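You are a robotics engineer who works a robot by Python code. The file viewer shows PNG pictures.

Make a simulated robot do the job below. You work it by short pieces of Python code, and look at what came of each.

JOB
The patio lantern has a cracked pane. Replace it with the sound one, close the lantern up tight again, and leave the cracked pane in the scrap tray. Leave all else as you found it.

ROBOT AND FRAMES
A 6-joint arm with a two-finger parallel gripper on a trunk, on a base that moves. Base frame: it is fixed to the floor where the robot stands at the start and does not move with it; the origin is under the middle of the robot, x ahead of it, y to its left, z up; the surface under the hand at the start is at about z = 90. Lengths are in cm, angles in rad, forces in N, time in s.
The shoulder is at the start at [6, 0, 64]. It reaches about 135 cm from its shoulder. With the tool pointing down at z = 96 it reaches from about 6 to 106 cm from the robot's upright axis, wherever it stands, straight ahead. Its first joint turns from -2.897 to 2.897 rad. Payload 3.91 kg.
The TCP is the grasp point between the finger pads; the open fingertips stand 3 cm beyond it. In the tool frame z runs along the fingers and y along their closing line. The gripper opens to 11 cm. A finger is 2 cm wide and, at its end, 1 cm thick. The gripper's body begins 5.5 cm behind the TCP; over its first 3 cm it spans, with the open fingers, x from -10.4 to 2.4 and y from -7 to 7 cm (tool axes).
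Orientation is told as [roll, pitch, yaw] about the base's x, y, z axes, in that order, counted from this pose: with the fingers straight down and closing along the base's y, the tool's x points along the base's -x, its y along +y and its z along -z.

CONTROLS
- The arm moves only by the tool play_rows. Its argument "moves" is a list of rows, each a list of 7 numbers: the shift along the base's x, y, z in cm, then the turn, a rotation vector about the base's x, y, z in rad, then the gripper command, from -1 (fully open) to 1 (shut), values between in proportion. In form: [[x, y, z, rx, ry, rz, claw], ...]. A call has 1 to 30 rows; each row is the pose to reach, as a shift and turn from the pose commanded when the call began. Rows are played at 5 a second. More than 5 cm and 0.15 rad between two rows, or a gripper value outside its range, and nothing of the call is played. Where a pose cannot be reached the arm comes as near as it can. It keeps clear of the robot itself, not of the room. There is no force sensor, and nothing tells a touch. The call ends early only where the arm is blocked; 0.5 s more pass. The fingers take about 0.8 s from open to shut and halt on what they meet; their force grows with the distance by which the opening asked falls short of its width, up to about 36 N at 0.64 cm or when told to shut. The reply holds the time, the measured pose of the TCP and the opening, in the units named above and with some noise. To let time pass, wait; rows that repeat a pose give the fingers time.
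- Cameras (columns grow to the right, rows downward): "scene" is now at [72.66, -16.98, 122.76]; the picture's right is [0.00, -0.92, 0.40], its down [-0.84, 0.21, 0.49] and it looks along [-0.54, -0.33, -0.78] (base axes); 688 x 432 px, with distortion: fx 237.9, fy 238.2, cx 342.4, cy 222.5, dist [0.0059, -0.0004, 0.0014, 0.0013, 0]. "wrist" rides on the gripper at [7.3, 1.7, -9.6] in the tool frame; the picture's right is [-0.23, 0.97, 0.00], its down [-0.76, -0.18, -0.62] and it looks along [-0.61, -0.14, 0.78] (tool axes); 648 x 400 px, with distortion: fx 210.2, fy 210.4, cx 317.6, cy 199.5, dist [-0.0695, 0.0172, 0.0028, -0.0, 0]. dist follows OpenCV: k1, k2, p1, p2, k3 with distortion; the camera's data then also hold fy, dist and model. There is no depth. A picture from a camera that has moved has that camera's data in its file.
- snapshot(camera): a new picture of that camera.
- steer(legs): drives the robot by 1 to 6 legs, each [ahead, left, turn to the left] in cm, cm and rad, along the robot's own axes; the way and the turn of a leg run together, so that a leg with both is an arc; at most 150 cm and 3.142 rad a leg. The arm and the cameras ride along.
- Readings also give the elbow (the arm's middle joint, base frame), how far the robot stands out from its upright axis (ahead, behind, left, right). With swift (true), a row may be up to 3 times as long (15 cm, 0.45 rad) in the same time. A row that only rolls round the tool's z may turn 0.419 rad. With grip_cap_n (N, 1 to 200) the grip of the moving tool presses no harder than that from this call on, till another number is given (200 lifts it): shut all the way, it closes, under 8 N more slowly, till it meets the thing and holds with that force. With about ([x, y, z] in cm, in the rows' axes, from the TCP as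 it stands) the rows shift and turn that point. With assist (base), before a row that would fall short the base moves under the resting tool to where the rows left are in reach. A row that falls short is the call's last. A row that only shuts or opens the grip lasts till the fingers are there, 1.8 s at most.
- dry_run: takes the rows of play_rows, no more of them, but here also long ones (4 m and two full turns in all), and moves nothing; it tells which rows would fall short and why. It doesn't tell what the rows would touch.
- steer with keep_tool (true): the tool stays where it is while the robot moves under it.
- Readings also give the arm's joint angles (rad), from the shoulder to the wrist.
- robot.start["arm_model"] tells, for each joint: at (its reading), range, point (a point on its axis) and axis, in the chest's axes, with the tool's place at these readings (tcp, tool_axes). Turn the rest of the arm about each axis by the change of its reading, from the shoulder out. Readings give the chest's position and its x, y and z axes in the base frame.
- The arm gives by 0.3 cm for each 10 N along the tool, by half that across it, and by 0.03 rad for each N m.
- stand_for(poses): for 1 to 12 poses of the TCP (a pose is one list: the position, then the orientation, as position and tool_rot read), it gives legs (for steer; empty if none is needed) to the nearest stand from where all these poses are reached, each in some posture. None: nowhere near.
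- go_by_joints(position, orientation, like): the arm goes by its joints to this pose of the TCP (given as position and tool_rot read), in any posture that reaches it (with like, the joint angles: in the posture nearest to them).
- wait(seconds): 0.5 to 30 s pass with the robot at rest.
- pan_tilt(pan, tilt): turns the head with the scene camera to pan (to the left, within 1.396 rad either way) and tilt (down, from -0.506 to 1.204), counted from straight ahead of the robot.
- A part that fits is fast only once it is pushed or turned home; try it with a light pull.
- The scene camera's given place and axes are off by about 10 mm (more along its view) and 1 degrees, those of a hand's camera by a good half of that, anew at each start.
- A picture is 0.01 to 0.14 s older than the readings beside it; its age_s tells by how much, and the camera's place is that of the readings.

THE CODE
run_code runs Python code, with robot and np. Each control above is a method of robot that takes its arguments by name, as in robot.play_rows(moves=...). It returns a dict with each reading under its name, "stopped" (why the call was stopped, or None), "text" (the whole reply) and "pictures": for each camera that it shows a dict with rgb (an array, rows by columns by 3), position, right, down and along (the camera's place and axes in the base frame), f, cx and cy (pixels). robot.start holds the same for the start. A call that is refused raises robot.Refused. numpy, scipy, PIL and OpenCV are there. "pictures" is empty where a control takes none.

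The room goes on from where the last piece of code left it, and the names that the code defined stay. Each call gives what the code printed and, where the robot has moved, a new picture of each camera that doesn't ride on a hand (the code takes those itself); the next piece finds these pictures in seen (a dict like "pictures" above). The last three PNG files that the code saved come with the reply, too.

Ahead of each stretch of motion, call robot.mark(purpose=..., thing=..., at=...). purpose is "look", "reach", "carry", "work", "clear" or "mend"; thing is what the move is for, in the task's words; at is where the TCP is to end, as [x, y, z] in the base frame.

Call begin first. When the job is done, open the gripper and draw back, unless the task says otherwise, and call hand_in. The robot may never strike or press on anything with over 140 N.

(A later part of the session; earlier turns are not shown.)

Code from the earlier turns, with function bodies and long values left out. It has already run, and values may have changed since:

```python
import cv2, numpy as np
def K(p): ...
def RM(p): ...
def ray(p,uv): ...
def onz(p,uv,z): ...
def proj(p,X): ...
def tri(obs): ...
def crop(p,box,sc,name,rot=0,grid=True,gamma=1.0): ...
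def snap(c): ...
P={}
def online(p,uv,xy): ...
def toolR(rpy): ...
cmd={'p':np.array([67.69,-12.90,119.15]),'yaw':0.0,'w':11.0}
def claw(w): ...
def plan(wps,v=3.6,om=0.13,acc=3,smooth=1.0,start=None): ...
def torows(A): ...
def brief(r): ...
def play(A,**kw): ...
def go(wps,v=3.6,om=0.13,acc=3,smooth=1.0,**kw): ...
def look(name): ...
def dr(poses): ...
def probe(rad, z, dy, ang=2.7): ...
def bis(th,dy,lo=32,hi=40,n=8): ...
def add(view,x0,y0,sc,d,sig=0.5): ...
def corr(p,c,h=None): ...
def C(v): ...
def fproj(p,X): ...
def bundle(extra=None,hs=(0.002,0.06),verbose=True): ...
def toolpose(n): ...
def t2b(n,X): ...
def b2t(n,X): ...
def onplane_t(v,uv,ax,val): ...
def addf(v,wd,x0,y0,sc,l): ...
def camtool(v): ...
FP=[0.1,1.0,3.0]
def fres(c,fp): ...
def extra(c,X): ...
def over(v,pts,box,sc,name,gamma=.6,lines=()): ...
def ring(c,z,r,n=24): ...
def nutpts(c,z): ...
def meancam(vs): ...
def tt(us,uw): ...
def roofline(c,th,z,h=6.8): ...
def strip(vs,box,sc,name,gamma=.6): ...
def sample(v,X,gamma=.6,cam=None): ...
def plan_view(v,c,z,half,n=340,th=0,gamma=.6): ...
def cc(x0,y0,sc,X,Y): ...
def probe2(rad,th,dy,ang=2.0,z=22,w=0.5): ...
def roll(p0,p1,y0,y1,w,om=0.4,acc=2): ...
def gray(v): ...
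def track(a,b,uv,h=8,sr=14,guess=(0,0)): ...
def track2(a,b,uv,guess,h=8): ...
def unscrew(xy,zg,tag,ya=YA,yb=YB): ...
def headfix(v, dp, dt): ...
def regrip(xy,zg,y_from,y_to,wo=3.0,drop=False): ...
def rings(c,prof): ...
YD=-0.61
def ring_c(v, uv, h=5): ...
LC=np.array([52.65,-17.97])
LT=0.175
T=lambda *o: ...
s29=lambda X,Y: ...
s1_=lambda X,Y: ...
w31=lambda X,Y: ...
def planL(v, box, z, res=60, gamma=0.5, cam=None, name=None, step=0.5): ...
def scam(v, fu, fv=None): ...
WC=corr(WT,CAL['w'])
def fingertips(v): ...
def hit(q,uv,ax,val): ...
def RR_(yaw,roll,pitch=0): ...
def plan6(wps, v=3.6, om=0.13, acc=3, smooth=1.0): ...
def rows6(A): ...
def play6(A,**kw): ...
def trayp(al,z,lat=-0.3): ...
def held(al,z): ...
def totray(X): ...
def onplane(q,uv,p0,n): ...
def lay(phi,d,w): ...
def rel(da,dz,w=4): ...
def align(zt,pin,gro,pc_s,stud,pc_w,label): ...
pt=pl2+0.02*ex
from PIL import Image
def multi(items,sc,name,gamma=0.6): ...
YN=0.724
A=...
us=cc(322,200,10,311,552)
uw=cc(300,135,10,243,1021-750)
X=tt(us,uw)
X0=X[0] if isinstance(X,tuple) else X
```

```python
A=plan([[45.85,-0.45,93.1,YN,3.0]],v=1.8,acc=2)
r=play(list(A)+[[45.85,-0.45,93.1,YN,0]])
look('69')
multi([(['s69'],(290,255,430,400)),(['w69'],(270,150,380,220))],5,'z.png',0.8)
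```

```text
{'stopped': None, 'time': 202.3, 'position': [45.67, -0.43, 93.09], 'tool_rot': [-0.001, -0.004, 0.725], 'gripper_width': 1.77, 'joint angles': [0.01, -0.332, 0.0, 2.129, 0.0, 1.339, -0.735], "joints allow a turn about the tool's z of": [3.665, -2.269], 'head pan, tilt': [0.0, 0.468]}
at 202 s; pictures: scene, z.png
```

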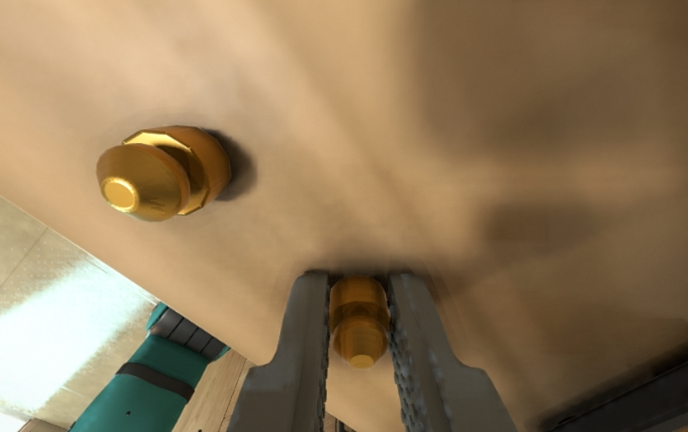

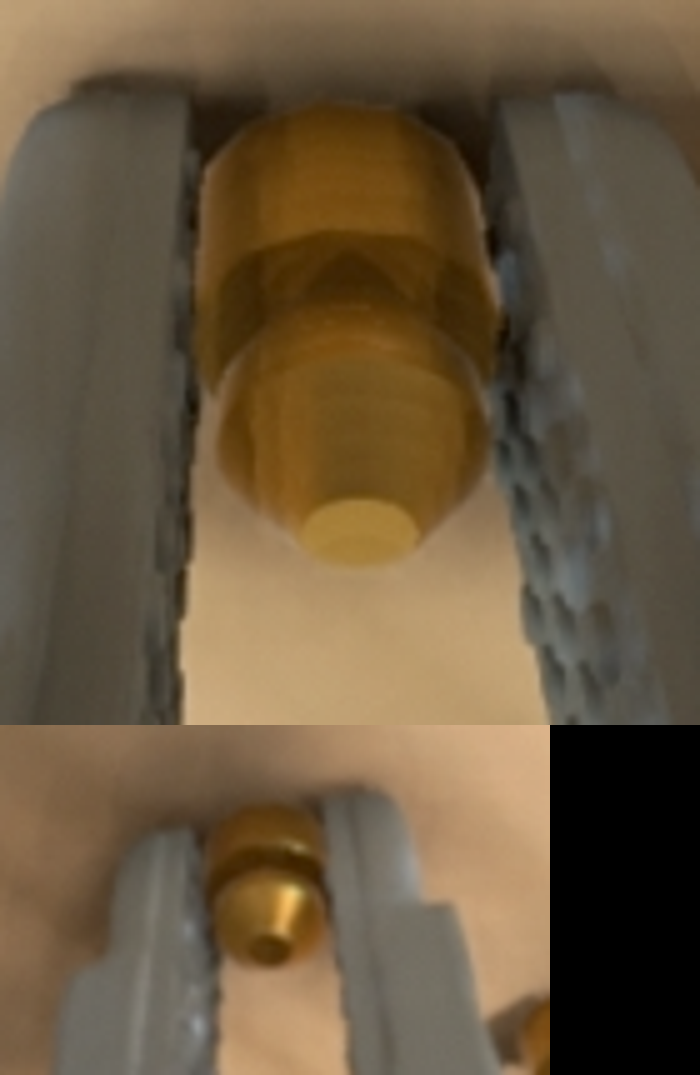

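```python
robot.mark(purpose="carry",thing="first roof nut to the front stud",at=[46.25,-13.4,111.6])
A=plan([[45.85,-0.45,99,0.88,0],[45.9,-2.8,109.5,1.5,0],[46.1,-9.5,113.4,2.15,0],[46.25,-13.4,112.8,2.45,0],[46.25,-13.4,111.6,2.5,0]],v=3.6,om=0.135)
print(len(A))
r=play(A)
look('70')
multi([(['s70'],(290,215,430,400)),(['w70'],(270,130,380,220))],5,'z.png',0.7)
Image.fromarray(P['w70']['rgb']).save('w.png')
```

```text
16
{'stopped': None, 'time': 206.0, 'position': [46.04, -13.44, 111.67], 'tool_rot': [-0.003, -0.004, 2.497], 'gripper_width': 1.77, 'joint angles': [0.326, -0.279, 0.0, 1.749, 0.003, 1.672, -2.822], "joints allow a turn about the tool's z of": [5.76, -0.175], 'head pan, tilt': [0.0, 0.468]}
at 206 s; pictures: scene, z.png, w.png
```

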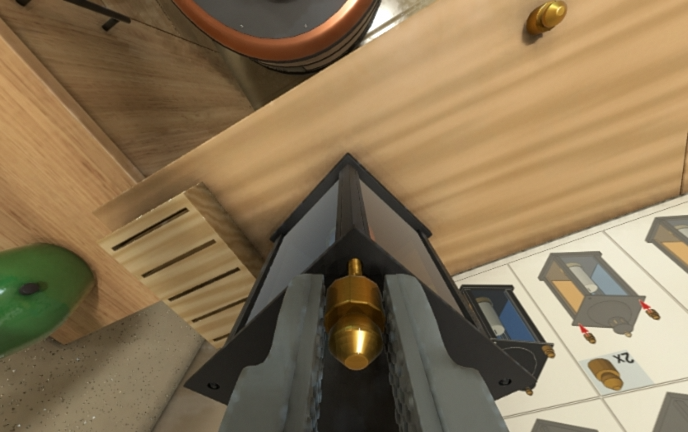

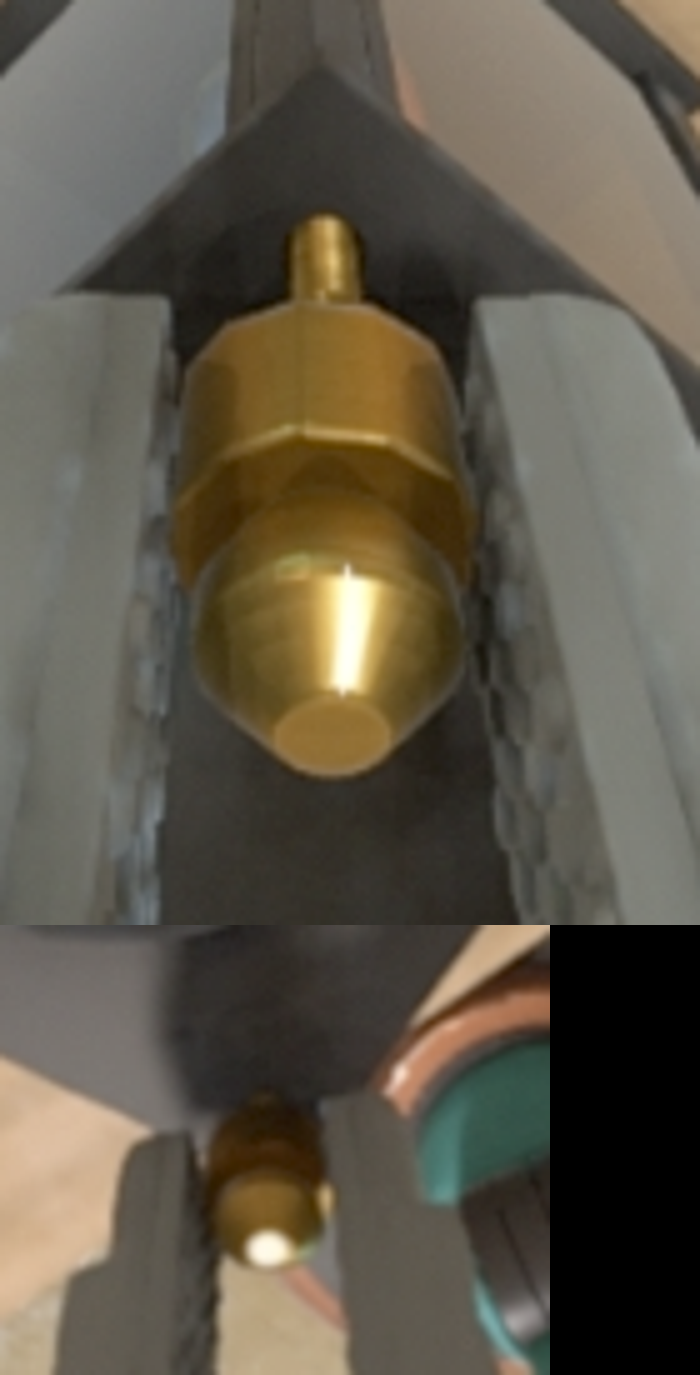

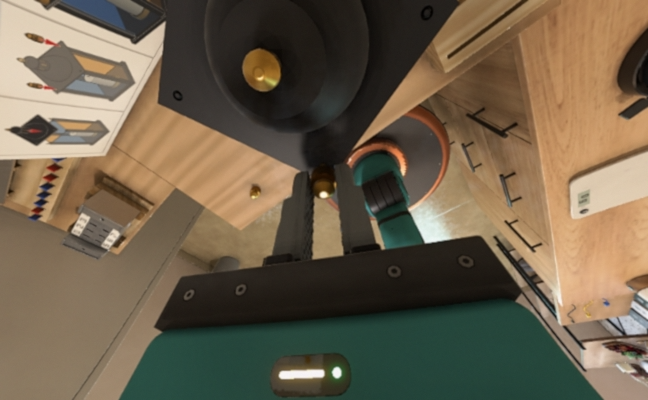

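```python
multi([(['s70','s25'],(320,220,390,290))],8,'z.png',0.7)
multi([(['w70','w25'],(300,145,350,205))],10,'z2.png',0.4)
print(toolpose('70')[0],toolpose('25')[0], FP)
q=scam('s70',354.2,273.7)
for z in (4.5,4.6,4.7,4.8):
    print(z,hit(q,(354.7,257.2),2,z),hit(WC,(323.0,163.2),2,z))
print('nut top',tri([(q,cc(290,215,5,332,735)),(WC,cc(270,130,5,268,1248-925))]))
print('nut bottom near edge',hit(q,cc(290,215,5,320,302),2,3.08))
```

```text
[ 46.178 -13.437 111.714] [ 45.951 -13.31  111.005] [np.float64(0.11508081913964434), np.float64(0.9839207589760238), 3.0]
4.5 [-0.544 -0.089  4.5  ] [0.431 0.057 4.5  ]
4.6 [-0.473 -0.095  4.6  ] [0.377 0.047 4.6  ]
4.7 [-0.402 -0.101  4.7  ] [0.323 0.036 4.7  ]
4.8 [-0.331 -0.106  4.8  ] [0.269 0.025 4.8  ]
nut top (array([ 0.132, -0.014,  0.919]), [0.04, 0.04])
nut bottom near edge [-0.871  0.017  3.08 ]
at 206 s; pictures: z.png, z2.png
```

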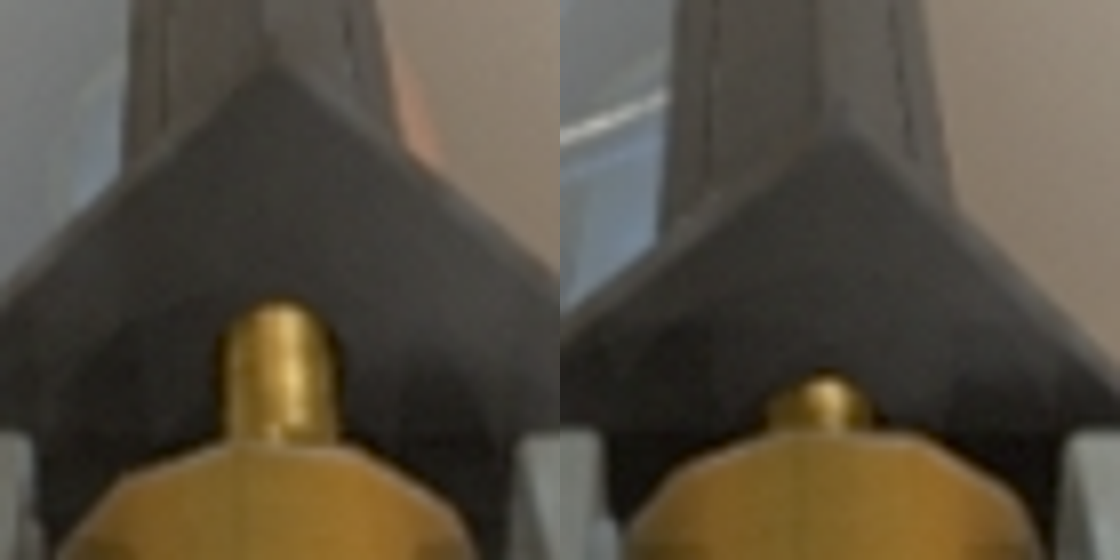

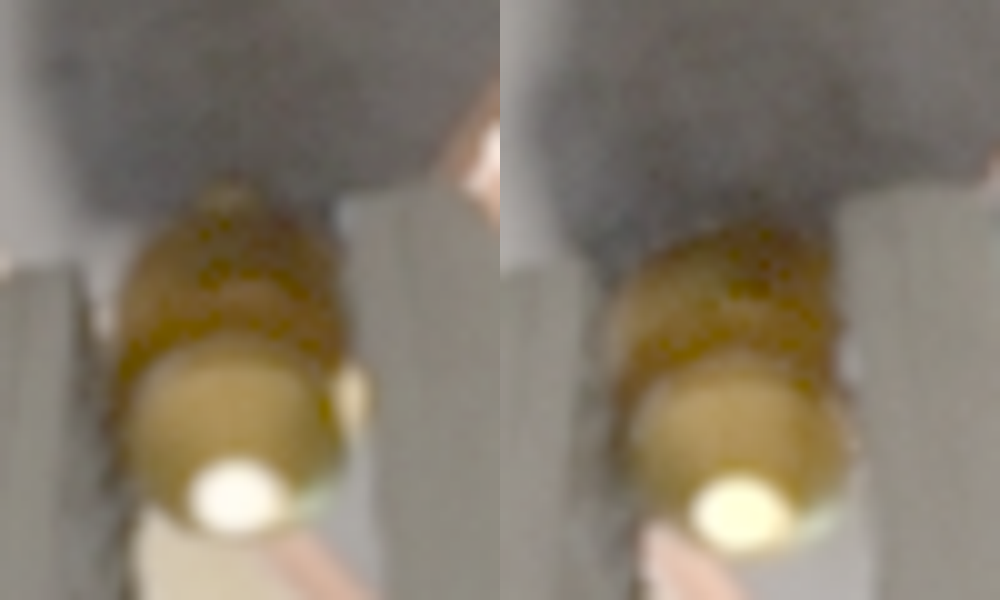

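```python
fx=np.array([46.19,-13.32])
robot.mark(purpose="work",thing="screw the first roof nut onto the front stud",at=[46.19,-13.32,110.2])
A=plan([[*fx,111.2,2.5,0],[*fx,110.15,2.5,0]],v=0.35,acc=2)
r=play(A)
look('71')
multi([(['s71','s70'],(290,215,430,400))],4,'z.png',0.7)
print(toolpose('71')[0])
```

```text
{'stopped': None, 'time': 207.3, 'position': [46.11, -13.29, 110.51], 'tool_rot': [-0.003, -0.002, 2.497], 'gripper_width': 1.76, 'joint angles': [0.323, -0.284, 0.0, 1.777, 0.003, 1.648, -2.819], "joints allow a turn about the tool's z of": [5.76, -0.175], 'head pan, tilt': [0.0, 0.468]}
[ 45.999 -13.136 110.399]
at 207 s; pictures: scene, z.png
```

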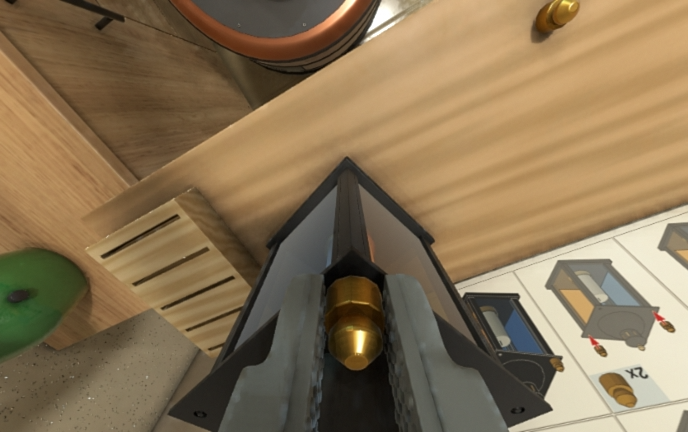

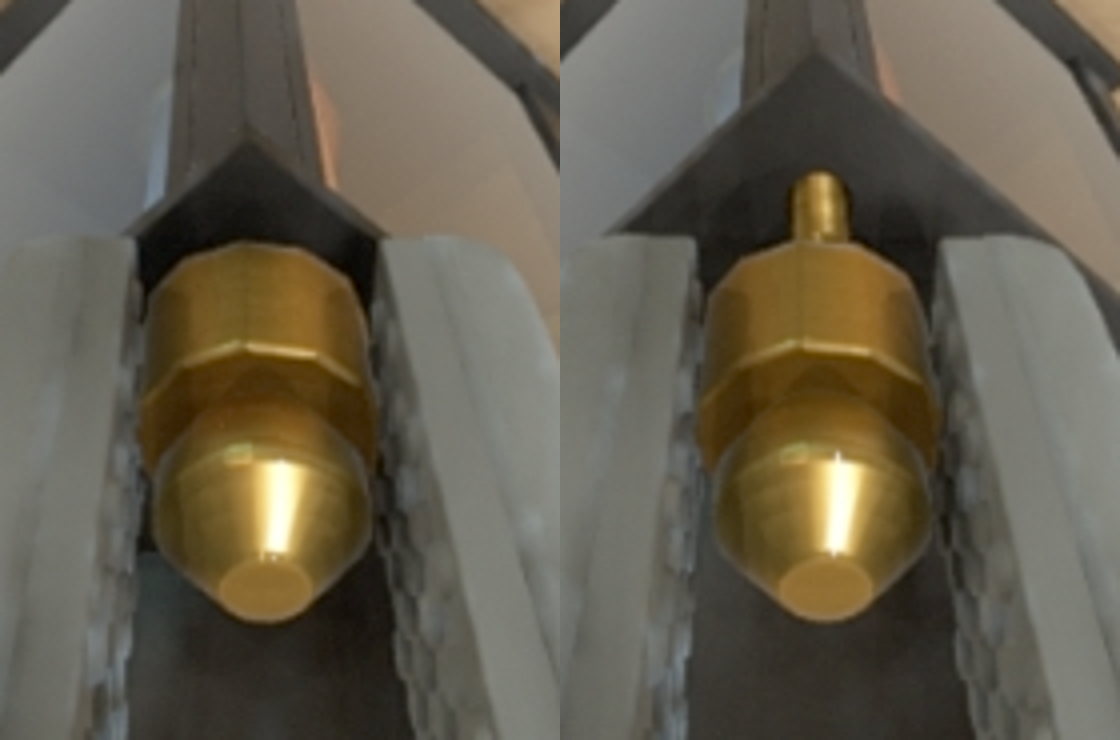

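```python
r=robot.pan_tilt(pan=-1.15,tilt=0.47);brief(r)
look('72')
fx=np.array([46.23,-13.37])
r=play(roll(cmd['p'].copy(),np.array([*fx,110.08]),2.5,-3.2,0))
look('73')
print(toolpose('72')[0],toolpose('73')[0])
multi([(['w72','w73'],(270,130,380,220))],5,'z.png',0.6)
Image.fromarray(P['w73']['rgb']).save('w.png')
```

```text
{'stopped': None, 'time': 209.0, 'position': [46.11, -13.29, 110.51], 'tool_rot': [-0.003, -0.002, 2.497], 'gripper_width': 1.76, 'joint angles': [0.323, -0.284, 0.0, 1.777, 0.003, 1.648, -2.819], 'head pan, tilt': [-1.15, 0.468]}
{'stopped': None, 'time': 212.8, 'position': [46.1, -13.26, 110.37], 'tool_rot': [0.002, 0.001, 3.086], 'gripper_width': 1.66, 'joint angles': [0.321, -0.284, 0.0, 1.778, -0.003, 1.642, 2.876], "joints allow a turn about the tool's z of": [0.0, -5.76], 'head pan, tilt': [-1.15, 0.468]}
[ 46.001 -13.137 110.397] [ 46.165 -13.279 110.336]
at 213 s; pictures: scene, z.png, w.png
```

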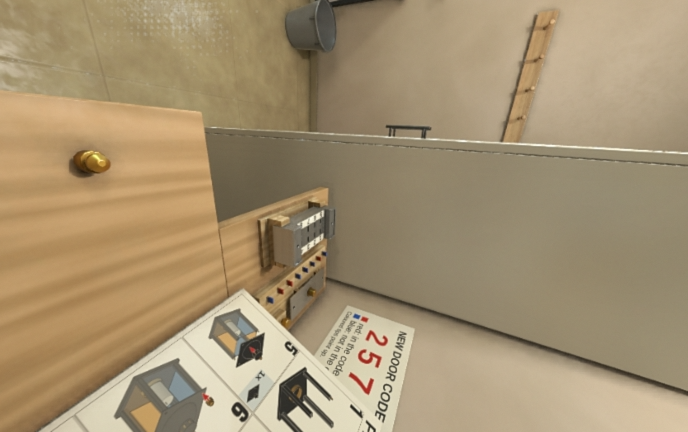

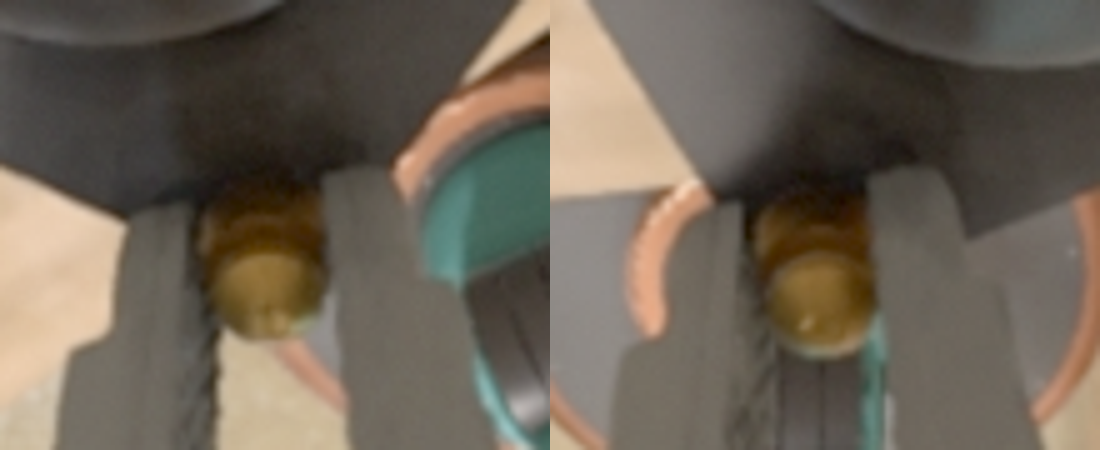

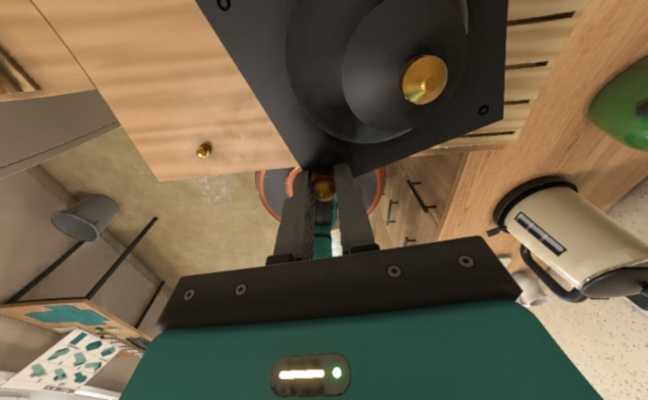

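```python
fx=np.array([46.25,-13.35])
A=regrip(fx,110.2,-3.2,2.55)
r=play(A[:-1])
look('74')
multi([(['w72','w74'],(270,130,380,220))],5,'z.png',0.6)
print(toolpose('74')[0])
```

```text
{'stopped': None, 'time': 217.0, 'position': [46.11, -13.37, 110.32], 'tool_rot': [0.002, 0.003, 2.551], 'gripper_width': 3.07, 'joint angles': [0.321, -0.286, 0.0, 1.782, -0.002, 1.642, -2.873], "joints allow a turn about the tool's z of": [5.76, 0.0], 'head pan, tilt': [-1.15, 0.468]}
[ 45.936 -13.2   110.158]
at 217 s; pictures: scene, z.png
```

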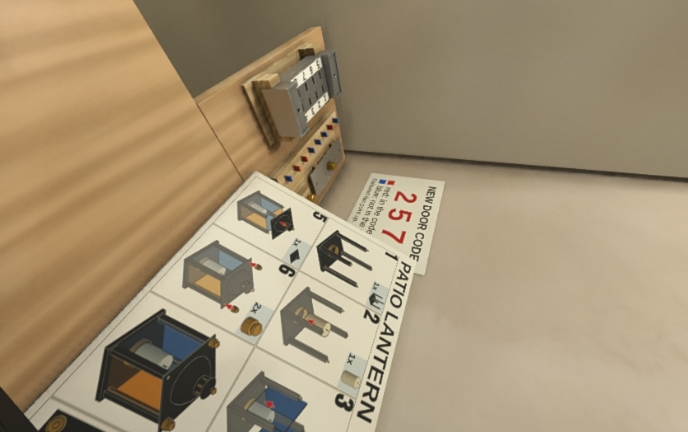

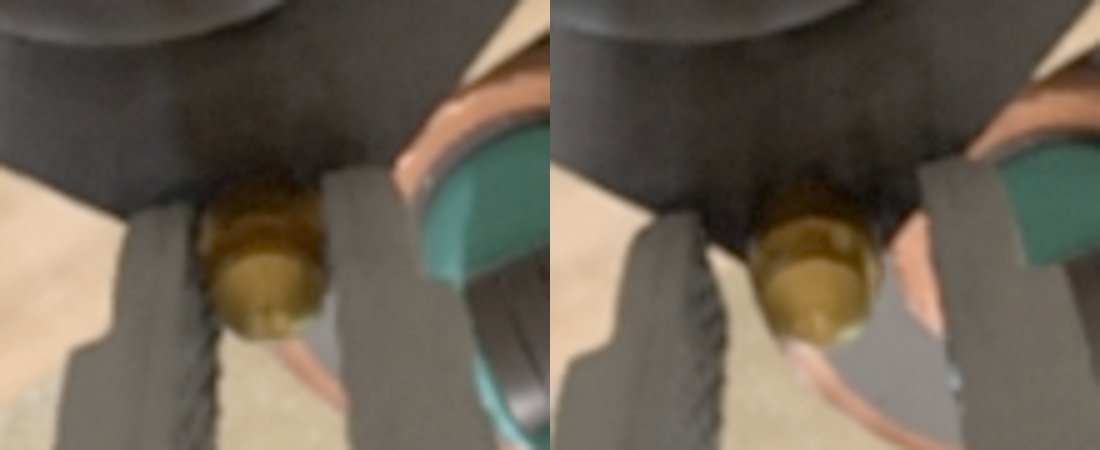

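```python
p0=np.array([*fx,110.2]);p1=np.array([*fx,110.05])
r=play([[*p0,2.55,0]]+roll(p0,p1,2.55,-3.2,0))
look('75')
r=play(regrip(fx,110.15,-3.2,2.55))
look('76')
p0=cmd['p'].copy();p1=np.array([*fx,110.0])
r=play(roll(p0,p1,2.55,-3.2,0))
look('77')
multi([(['w73','w75','w77'],(200,0,520,220)),(['w72','w74','w76'],(150,0,470,220))],2,'z.png',0.6)
for n in ('75','76','77'):print(toolpose(n)[0])
```

```text
{'stopped': None, 'time': 221.2, 'position': [46.13, -13.39, 110.25], 'tool_rot': [0.004, 0.002, 3.085], 'gripper_width': 1.66, 'joint angles': [0.321, -0.284, 0.0, 1.78, -0.003, 1.641, 2.876], "joints allow a turn about the tool's z of": [0.0, -5.76], 'head pan, tilt': [-1.15, 0.468]}
{'stopped': None, 'time': 225.8, 'position': [46.01, -13.26, 110.22], 'tool_rot': [0.003, 0.001, 2.549], 'gripper_width': 1.75, 'joint angles': [0.319, -0.284, 0.0, 1.782, -0.003, 1.642, -2.869], "joints allow a turn about the tool's z of": [5.76, 0.0], 'head pan, tilt': [-1.15, 0.468]}
{'stopped': None, 'time': 229.6, 'position': [46.22, -13.37, 110.17], 'tool_rot': [0.001, 0.005, 3.085], 'gripper_width': 1.66, 'joint angles': [0.323, -0.284, 0.0, 1.782, 0.0, 1.639, 2.876], "joints allow a turn about the tool's z of": [0.0, -5.76], 'head pan, tilt': [-1.15, 0.468]}
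[ 46.088 -13.353 110.215]
[ 46.128 -13.213 110.22 ]
[ 46.069 -13.328 110.087]
at 230 s; pictures: scene, z.png
```

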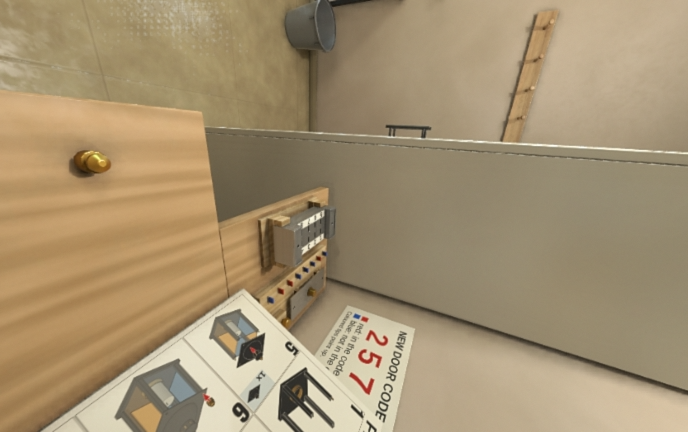

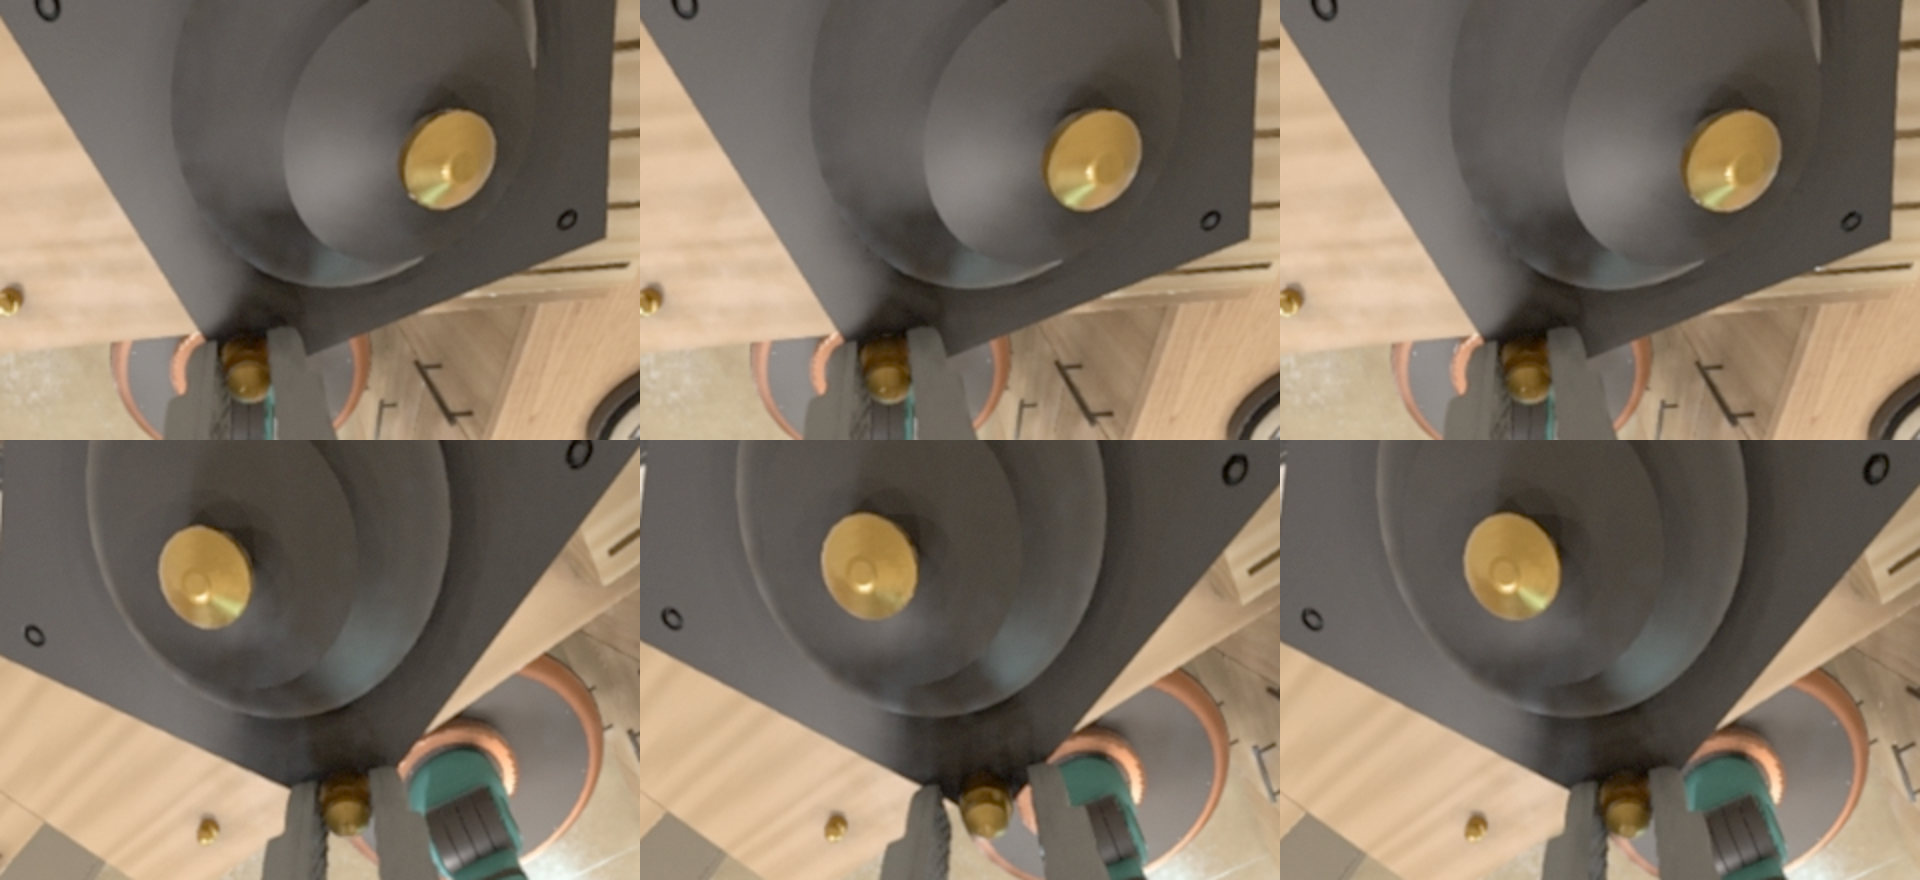

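```python
r=play(regrip(fx,110.12,-3.2,2.55))
look('78')
p0=cmd['p'].copy();p1=np.array([*fx,110.0])
r=play(roll(p0,p1,2.55,-2.55,0))
look('79')
over('w79',[],(100,0,600,260),3,'o.png',lines=[roofline(LC,LT,107.0)])
over('w77',[],(100,0,600,260),3,'o2.png',lines=[roofline(LC,LT,107.0)])
```

```text
{'stopped': None, 'time': 234.1, 'position': [46.03, -13.33, 110.27], 'tool_rot': [-0.002, -0.001, 2.554], 'gripper_width': 1.76, 'joint angles': [0.323, -0.284, 0.0, 1.78, 0.002, 1.644, -2.876], "joints allow a turn about the tool's z of": [5.76, 0.0], 'head pan, tilt': [-1.15, 0.468]}
{'stopped': None, 'time': 237.6, 'position': [46.2, -13.38, 110.31], 'tool_rot': [0.002, 0.002, -2.556], 'gripper_width': 1.68, 'joint angles': [0.321, -0.284, 0.0, 1.78, 0.0, 1.641, 2.234], "joints allow a turn about the tool's z of": [0.698, -5.236], 'head pan, tilt': [-1.15, 0.468]}
at 238 s; pictures: scene, o.png, o2.png
```

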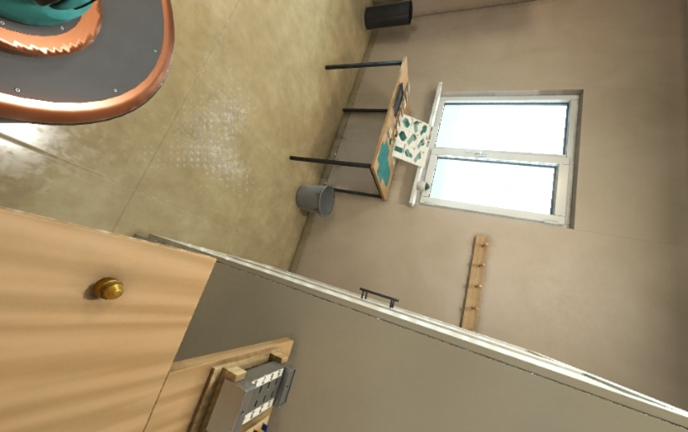

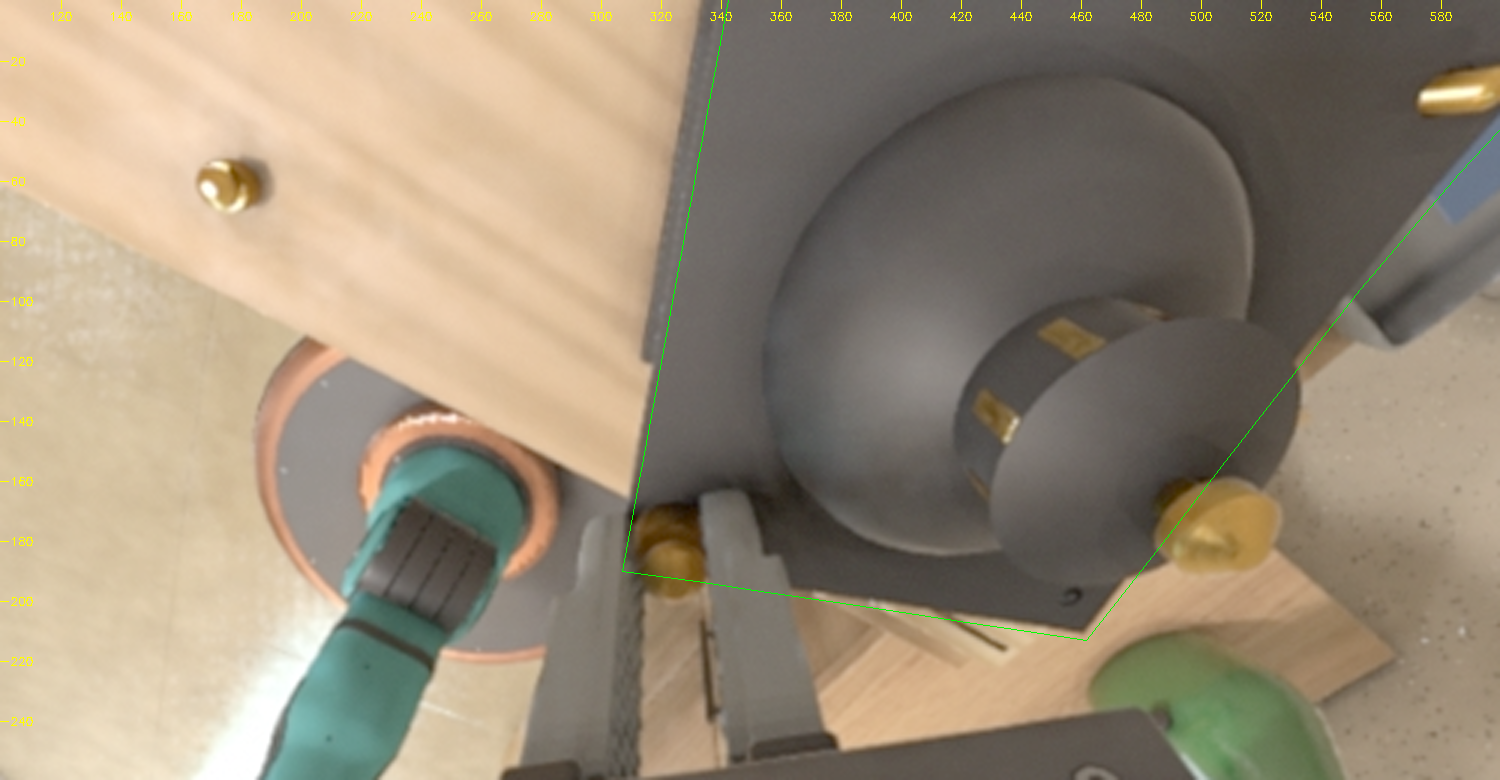

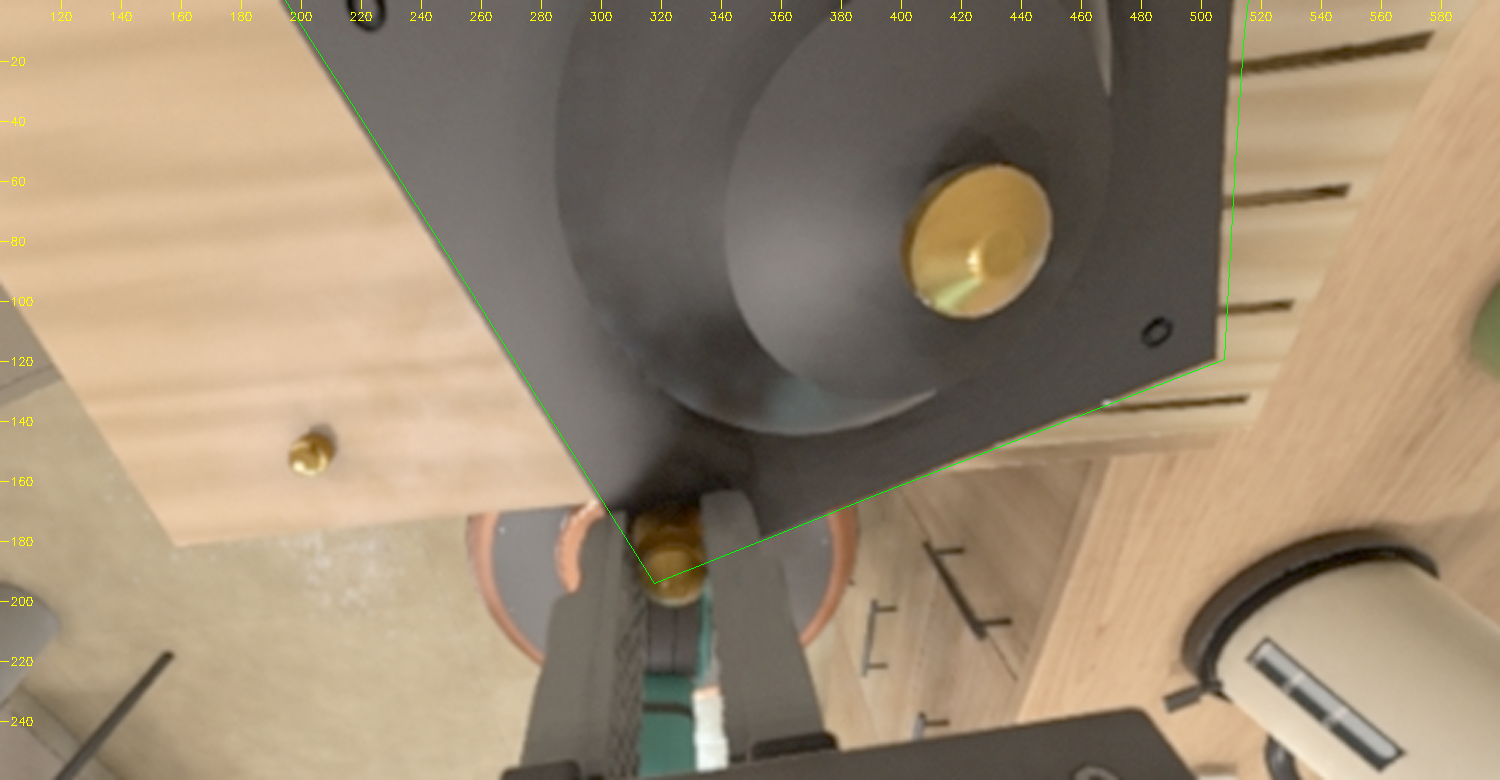

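```python
r=play(roll(cmd['p'].copy(),cmd['p'].copy(),-2.55,-3.2,0,om=0.25))
look('80')
multi([(['w77','w80'],(200,0,520,220))],3,'z.png',0.6)
print(track('w77','w80',(485,110)),track('w77','w80',(203,151)))
```

```text
{'stopped': None, 'time': 238.9, 'position': [46.2, -13.4, 110.3], 'tool_rot': [0.005, 0.003, 3.083], 'gripper_width': 1.68, 'joint angles': [0.319, -0.284, 0.0, 1.78, -0.003, 1.641, 2.88], "joints allow a turn about the tool's z of": [0.0, -5.76], 'head pan, tilt': [-1.15, 0.468]}
(array([484., 110.]), 0.9662927389144897) (array([202.875, 151.5  ]), 0.990837037563324)
at 239 s; pictures: scene, z.png
```

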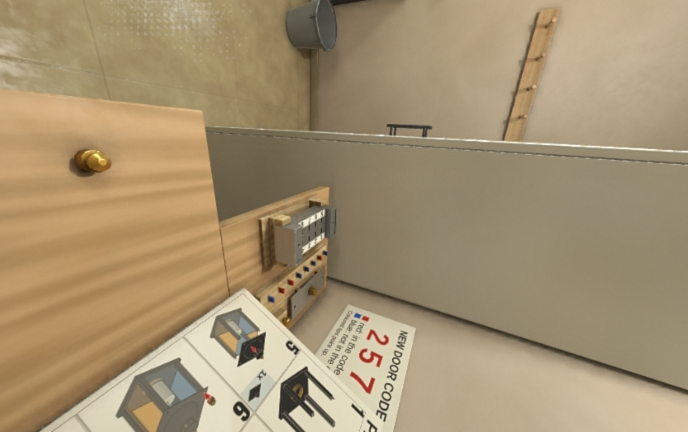

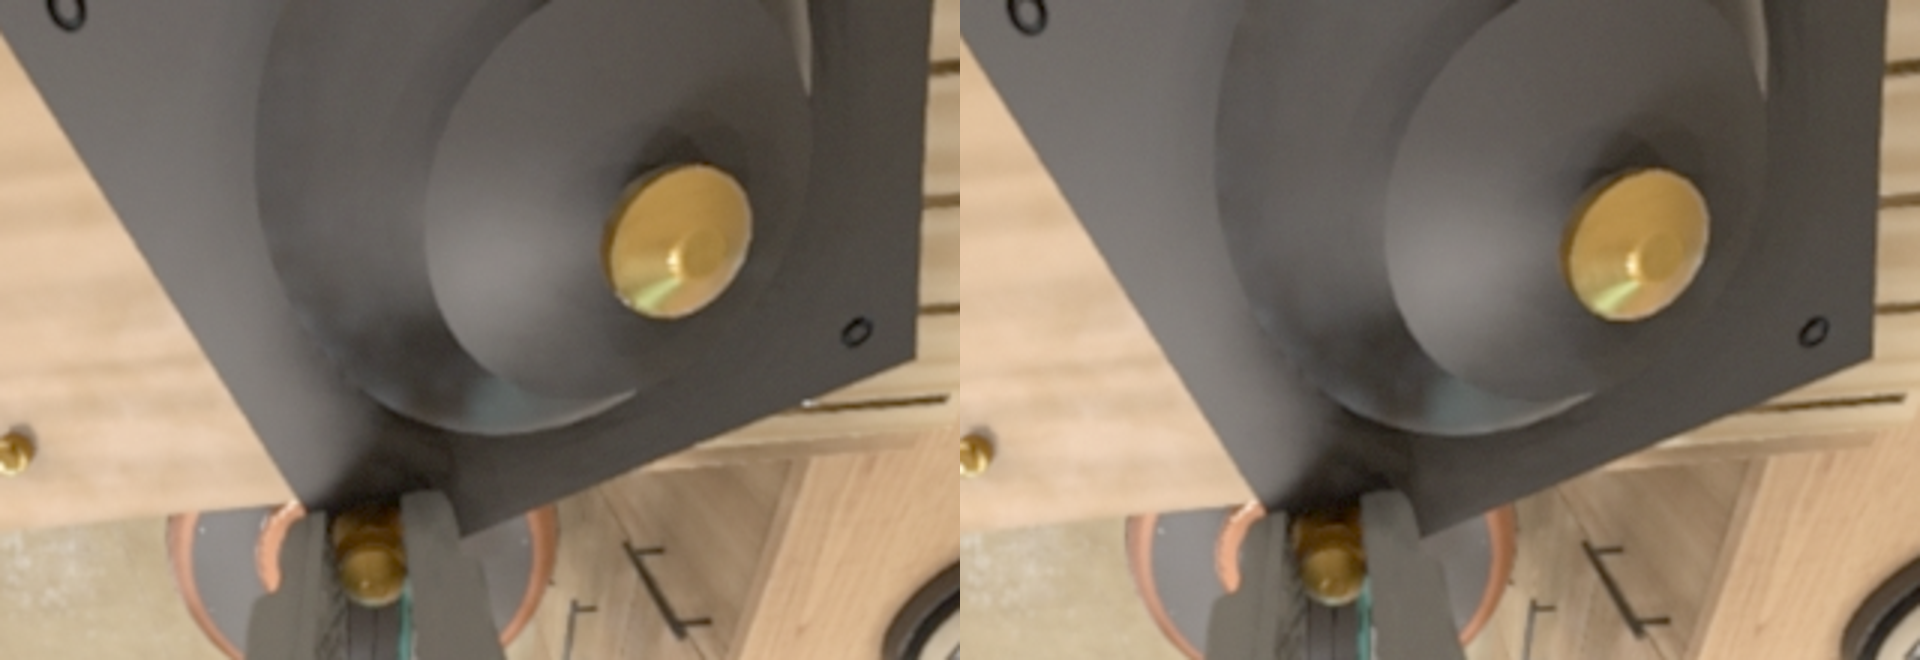

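```python
A=regrip(fx,110.12,-3.2,2.55)
r=play(A[:-1])
r=robot.pan_tilt(pan=0,tilt=0.47);brief(r)
look('81')
for k in P:
    if k[0]=='w' and k[1:].isdigit() and int(k[1:])<=38:
        p,R=toolpose(k[1:]);print(k,np.round(p,2),round(float(np.arctan2(-R[1,0],-R[0,0])),2),np.round(P['s'+k[1:]]['along']@R,2) if 's'+k[1:] in P else None)
multi([(['s81','s71'],(290,215,430,400))],5,'z.png',0.7)
```

```text
{'stopped': None, 'time': 243.1, 'position': [46.04, -13.29, 110.17], 'tool_rot': [0.001, 0.003, 2.556], 'gripper_width': 2.93, 'joint angles': [0.321, -0.284, 0.0, 1.782, -0.002, 1.641, -2.876], "joints allow a turn about the tool's z of": [5.76, 0.0], 'head pan, tilt': [-1.15, 0.468]}
{'stopped': None, 'time': 244.9, 'position': [46.04, -13.28, 110.18], 'tool_rot': [0.003, 0.003, 2.554], 'gripper_width': 2.93, 'joint angles': [0.319, -0.284, 0.0, 1.782, -0.002, 1.642, -2.873], 'head pan, tilt': [-0.002, 0.468]}
w0 [ 67.75 -12.87 119.16] -0.0 [ 0.53 -0.34  0.78]
w1 [ 67.78 -12.82 119.13] -0.0 [ 0.54 -0.24  0.81]
w2 [ 49.97 -10.04 126.11] -0.0 [ 0.54 -0.24  0.81]
w3 [ 49.98 -10.04 126.11] -0.0 [0.45 0.   0.89]
w4 [ 46.87 -14.14 117.99] -2.51 [0.45 0.   0.89]
w5 [ 45.96 -13.26 110.36] -2.9 [0.45 0.   0.89]
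w6 [ 46.18 -13.3  110.23] -2.9 [0.45 0.   0.89]
w7 [ 46.25 -13.39 110.29] -2.7 [0.45 0.   0.89]
w8 [ 46.34 -13.38 110.22] -2.43 [ 0.45 -0.    0.89]
w9 [ 46.21 -13.35 110.16] -1.56 [ 0.45 -0.    0.89]
w10 [ 46.18 -13.25 110.33] 2.5 [ 0.45 -0.81  0.37]
w11 [ 46.17 -13.26 110.33] 2.51 [ 0.45 -0.    0.89]
w12 [ 46.22 -13.33 110.62] 2.5 [ 0.45 -0.    0.89]
w13 [ 46.05 -13.29 111.18] 2.5 [ 0.45 -0.    0.89]
w14 [ 46.12 -13.45 110.23] -2.9 [ 0.45 -0.81  0.37]
w15 [ 46.06 -13.4  110.21] -2.9 [ 0.45 -0.82  0.36]
w16 [ 45.95 -13.26 110.23] 2.51 [ 0.45 -0.81  0.37]
w17 [ 45.96 -13.27 110.23] 2.51 [ 0.45 -0.    0.89]
w18 [ 46.15 -13.34 110.46] 2.5 [ 0.45 -0.    0.89]
w19 [ 46.03 -13.36 110.09] -2.9 [ 0.45 -0.81  0.37]
w20 [ 46.09 -13.29 110.25] 2.5 [ 0.45 -0.81  0.37]
w21 [ 46.08 -13.38 110.19] -2.9 [ 0.45 -0.81  0.37]
w22 [ 46.16 -13.38 110.33] 2.5 [ 0.45 -0.81  0.37]
w23 [ 46.16 -13.36 110.33] 2.5 [0.45 0.   0.89]
w25 [ 45.95 -13.31 111.  ] 2.58 [ 0.45 -0.    0.89]
w26 [45.89 -0.34 95.72] 0.2 [ 0.45 -0.    0.89]
w27 [45.7  -0.43 93.08] 0.2 [0.45 0.   0.89]
w28 [45.68 -0.4  96.57] 0.2 [ 0.45 -0.    0.89]
w29 [ 58.89 -22.45 114.05] -3.0 [0.45 0.   0.89]
w30 [ 58.77 -22.43 110.07] -3.05 [0.45 0.   0.89]
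w31 [ 58.84 -22.39 110.01] -2.45 [0.45 0.   0.89]
w32 [ 58.9  -22.21 110.09] 2.5 [ 0.45 -0.81  0.37]
w34 [ 58.96 -22.26 110.51] 2.5 [ 0.45 -0.82  0.36]
w36 [46.03  5.72 93.04] 0.2 [ 0.45 -0.    0.89]
w37 [46.13  5.56 96.56] 0.2 [0.45 0.   0.89]
w38 [ 52.61 -17.99 118.48] -0.61 [0.45 0.   0.89]
at 245 s; pictures: scene, z.png
```

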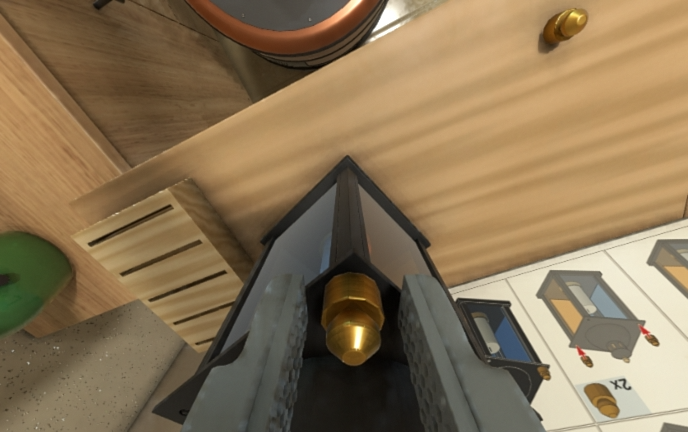

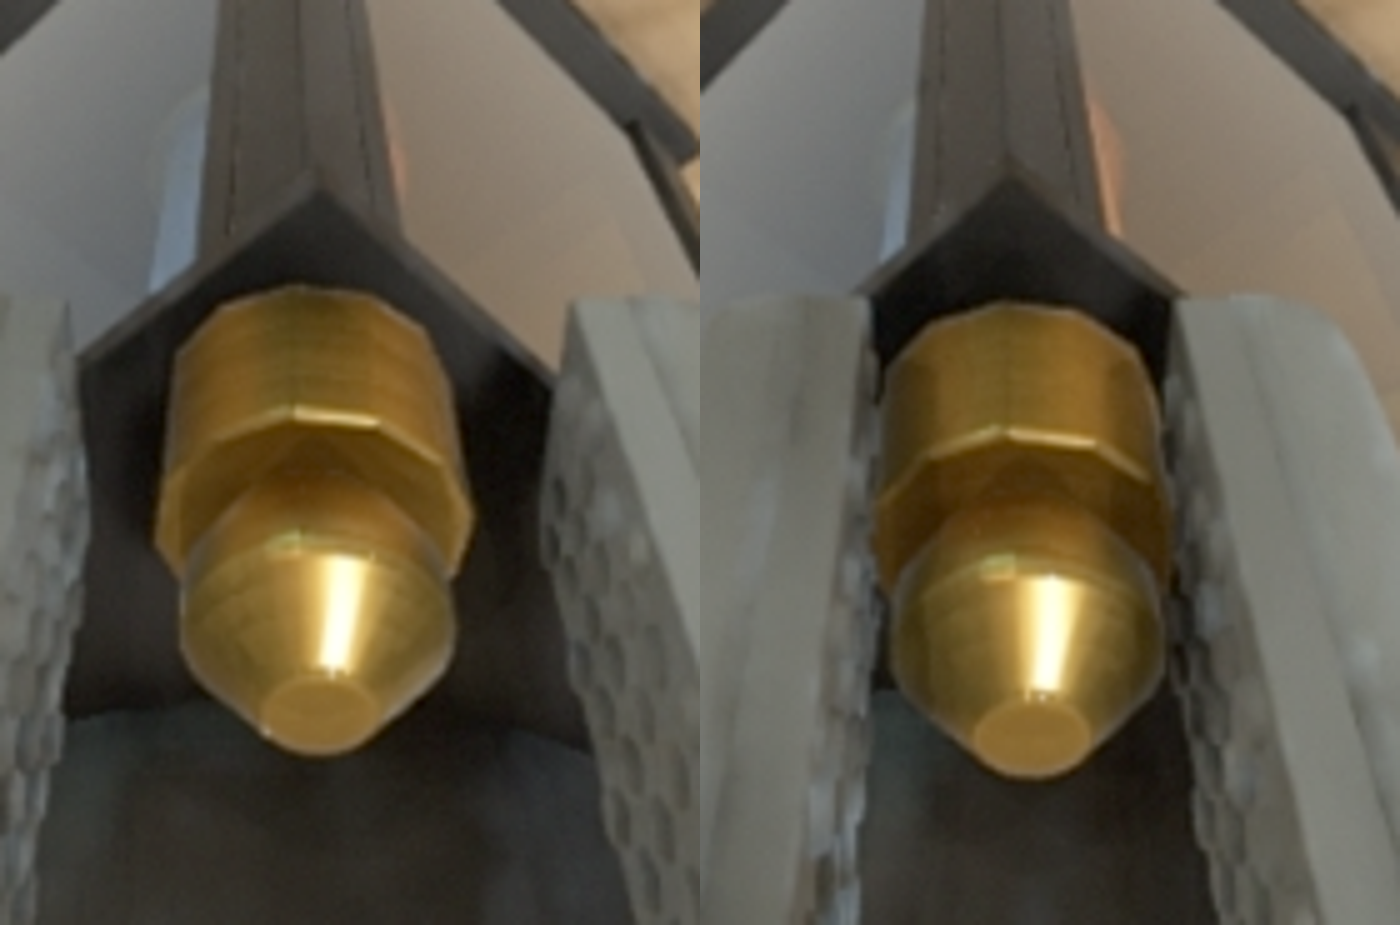

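```python
multi([(['s11','s17','s23','s71','s81'],(320,235,390,380))],5,'z.png',0.6)
multi([(['s5','s6','s7','s8','s9'],(310,235,400,380))],4,'z2.png',0.6)
```

```text
at 245 s; pictures: z.png, z2.png
```

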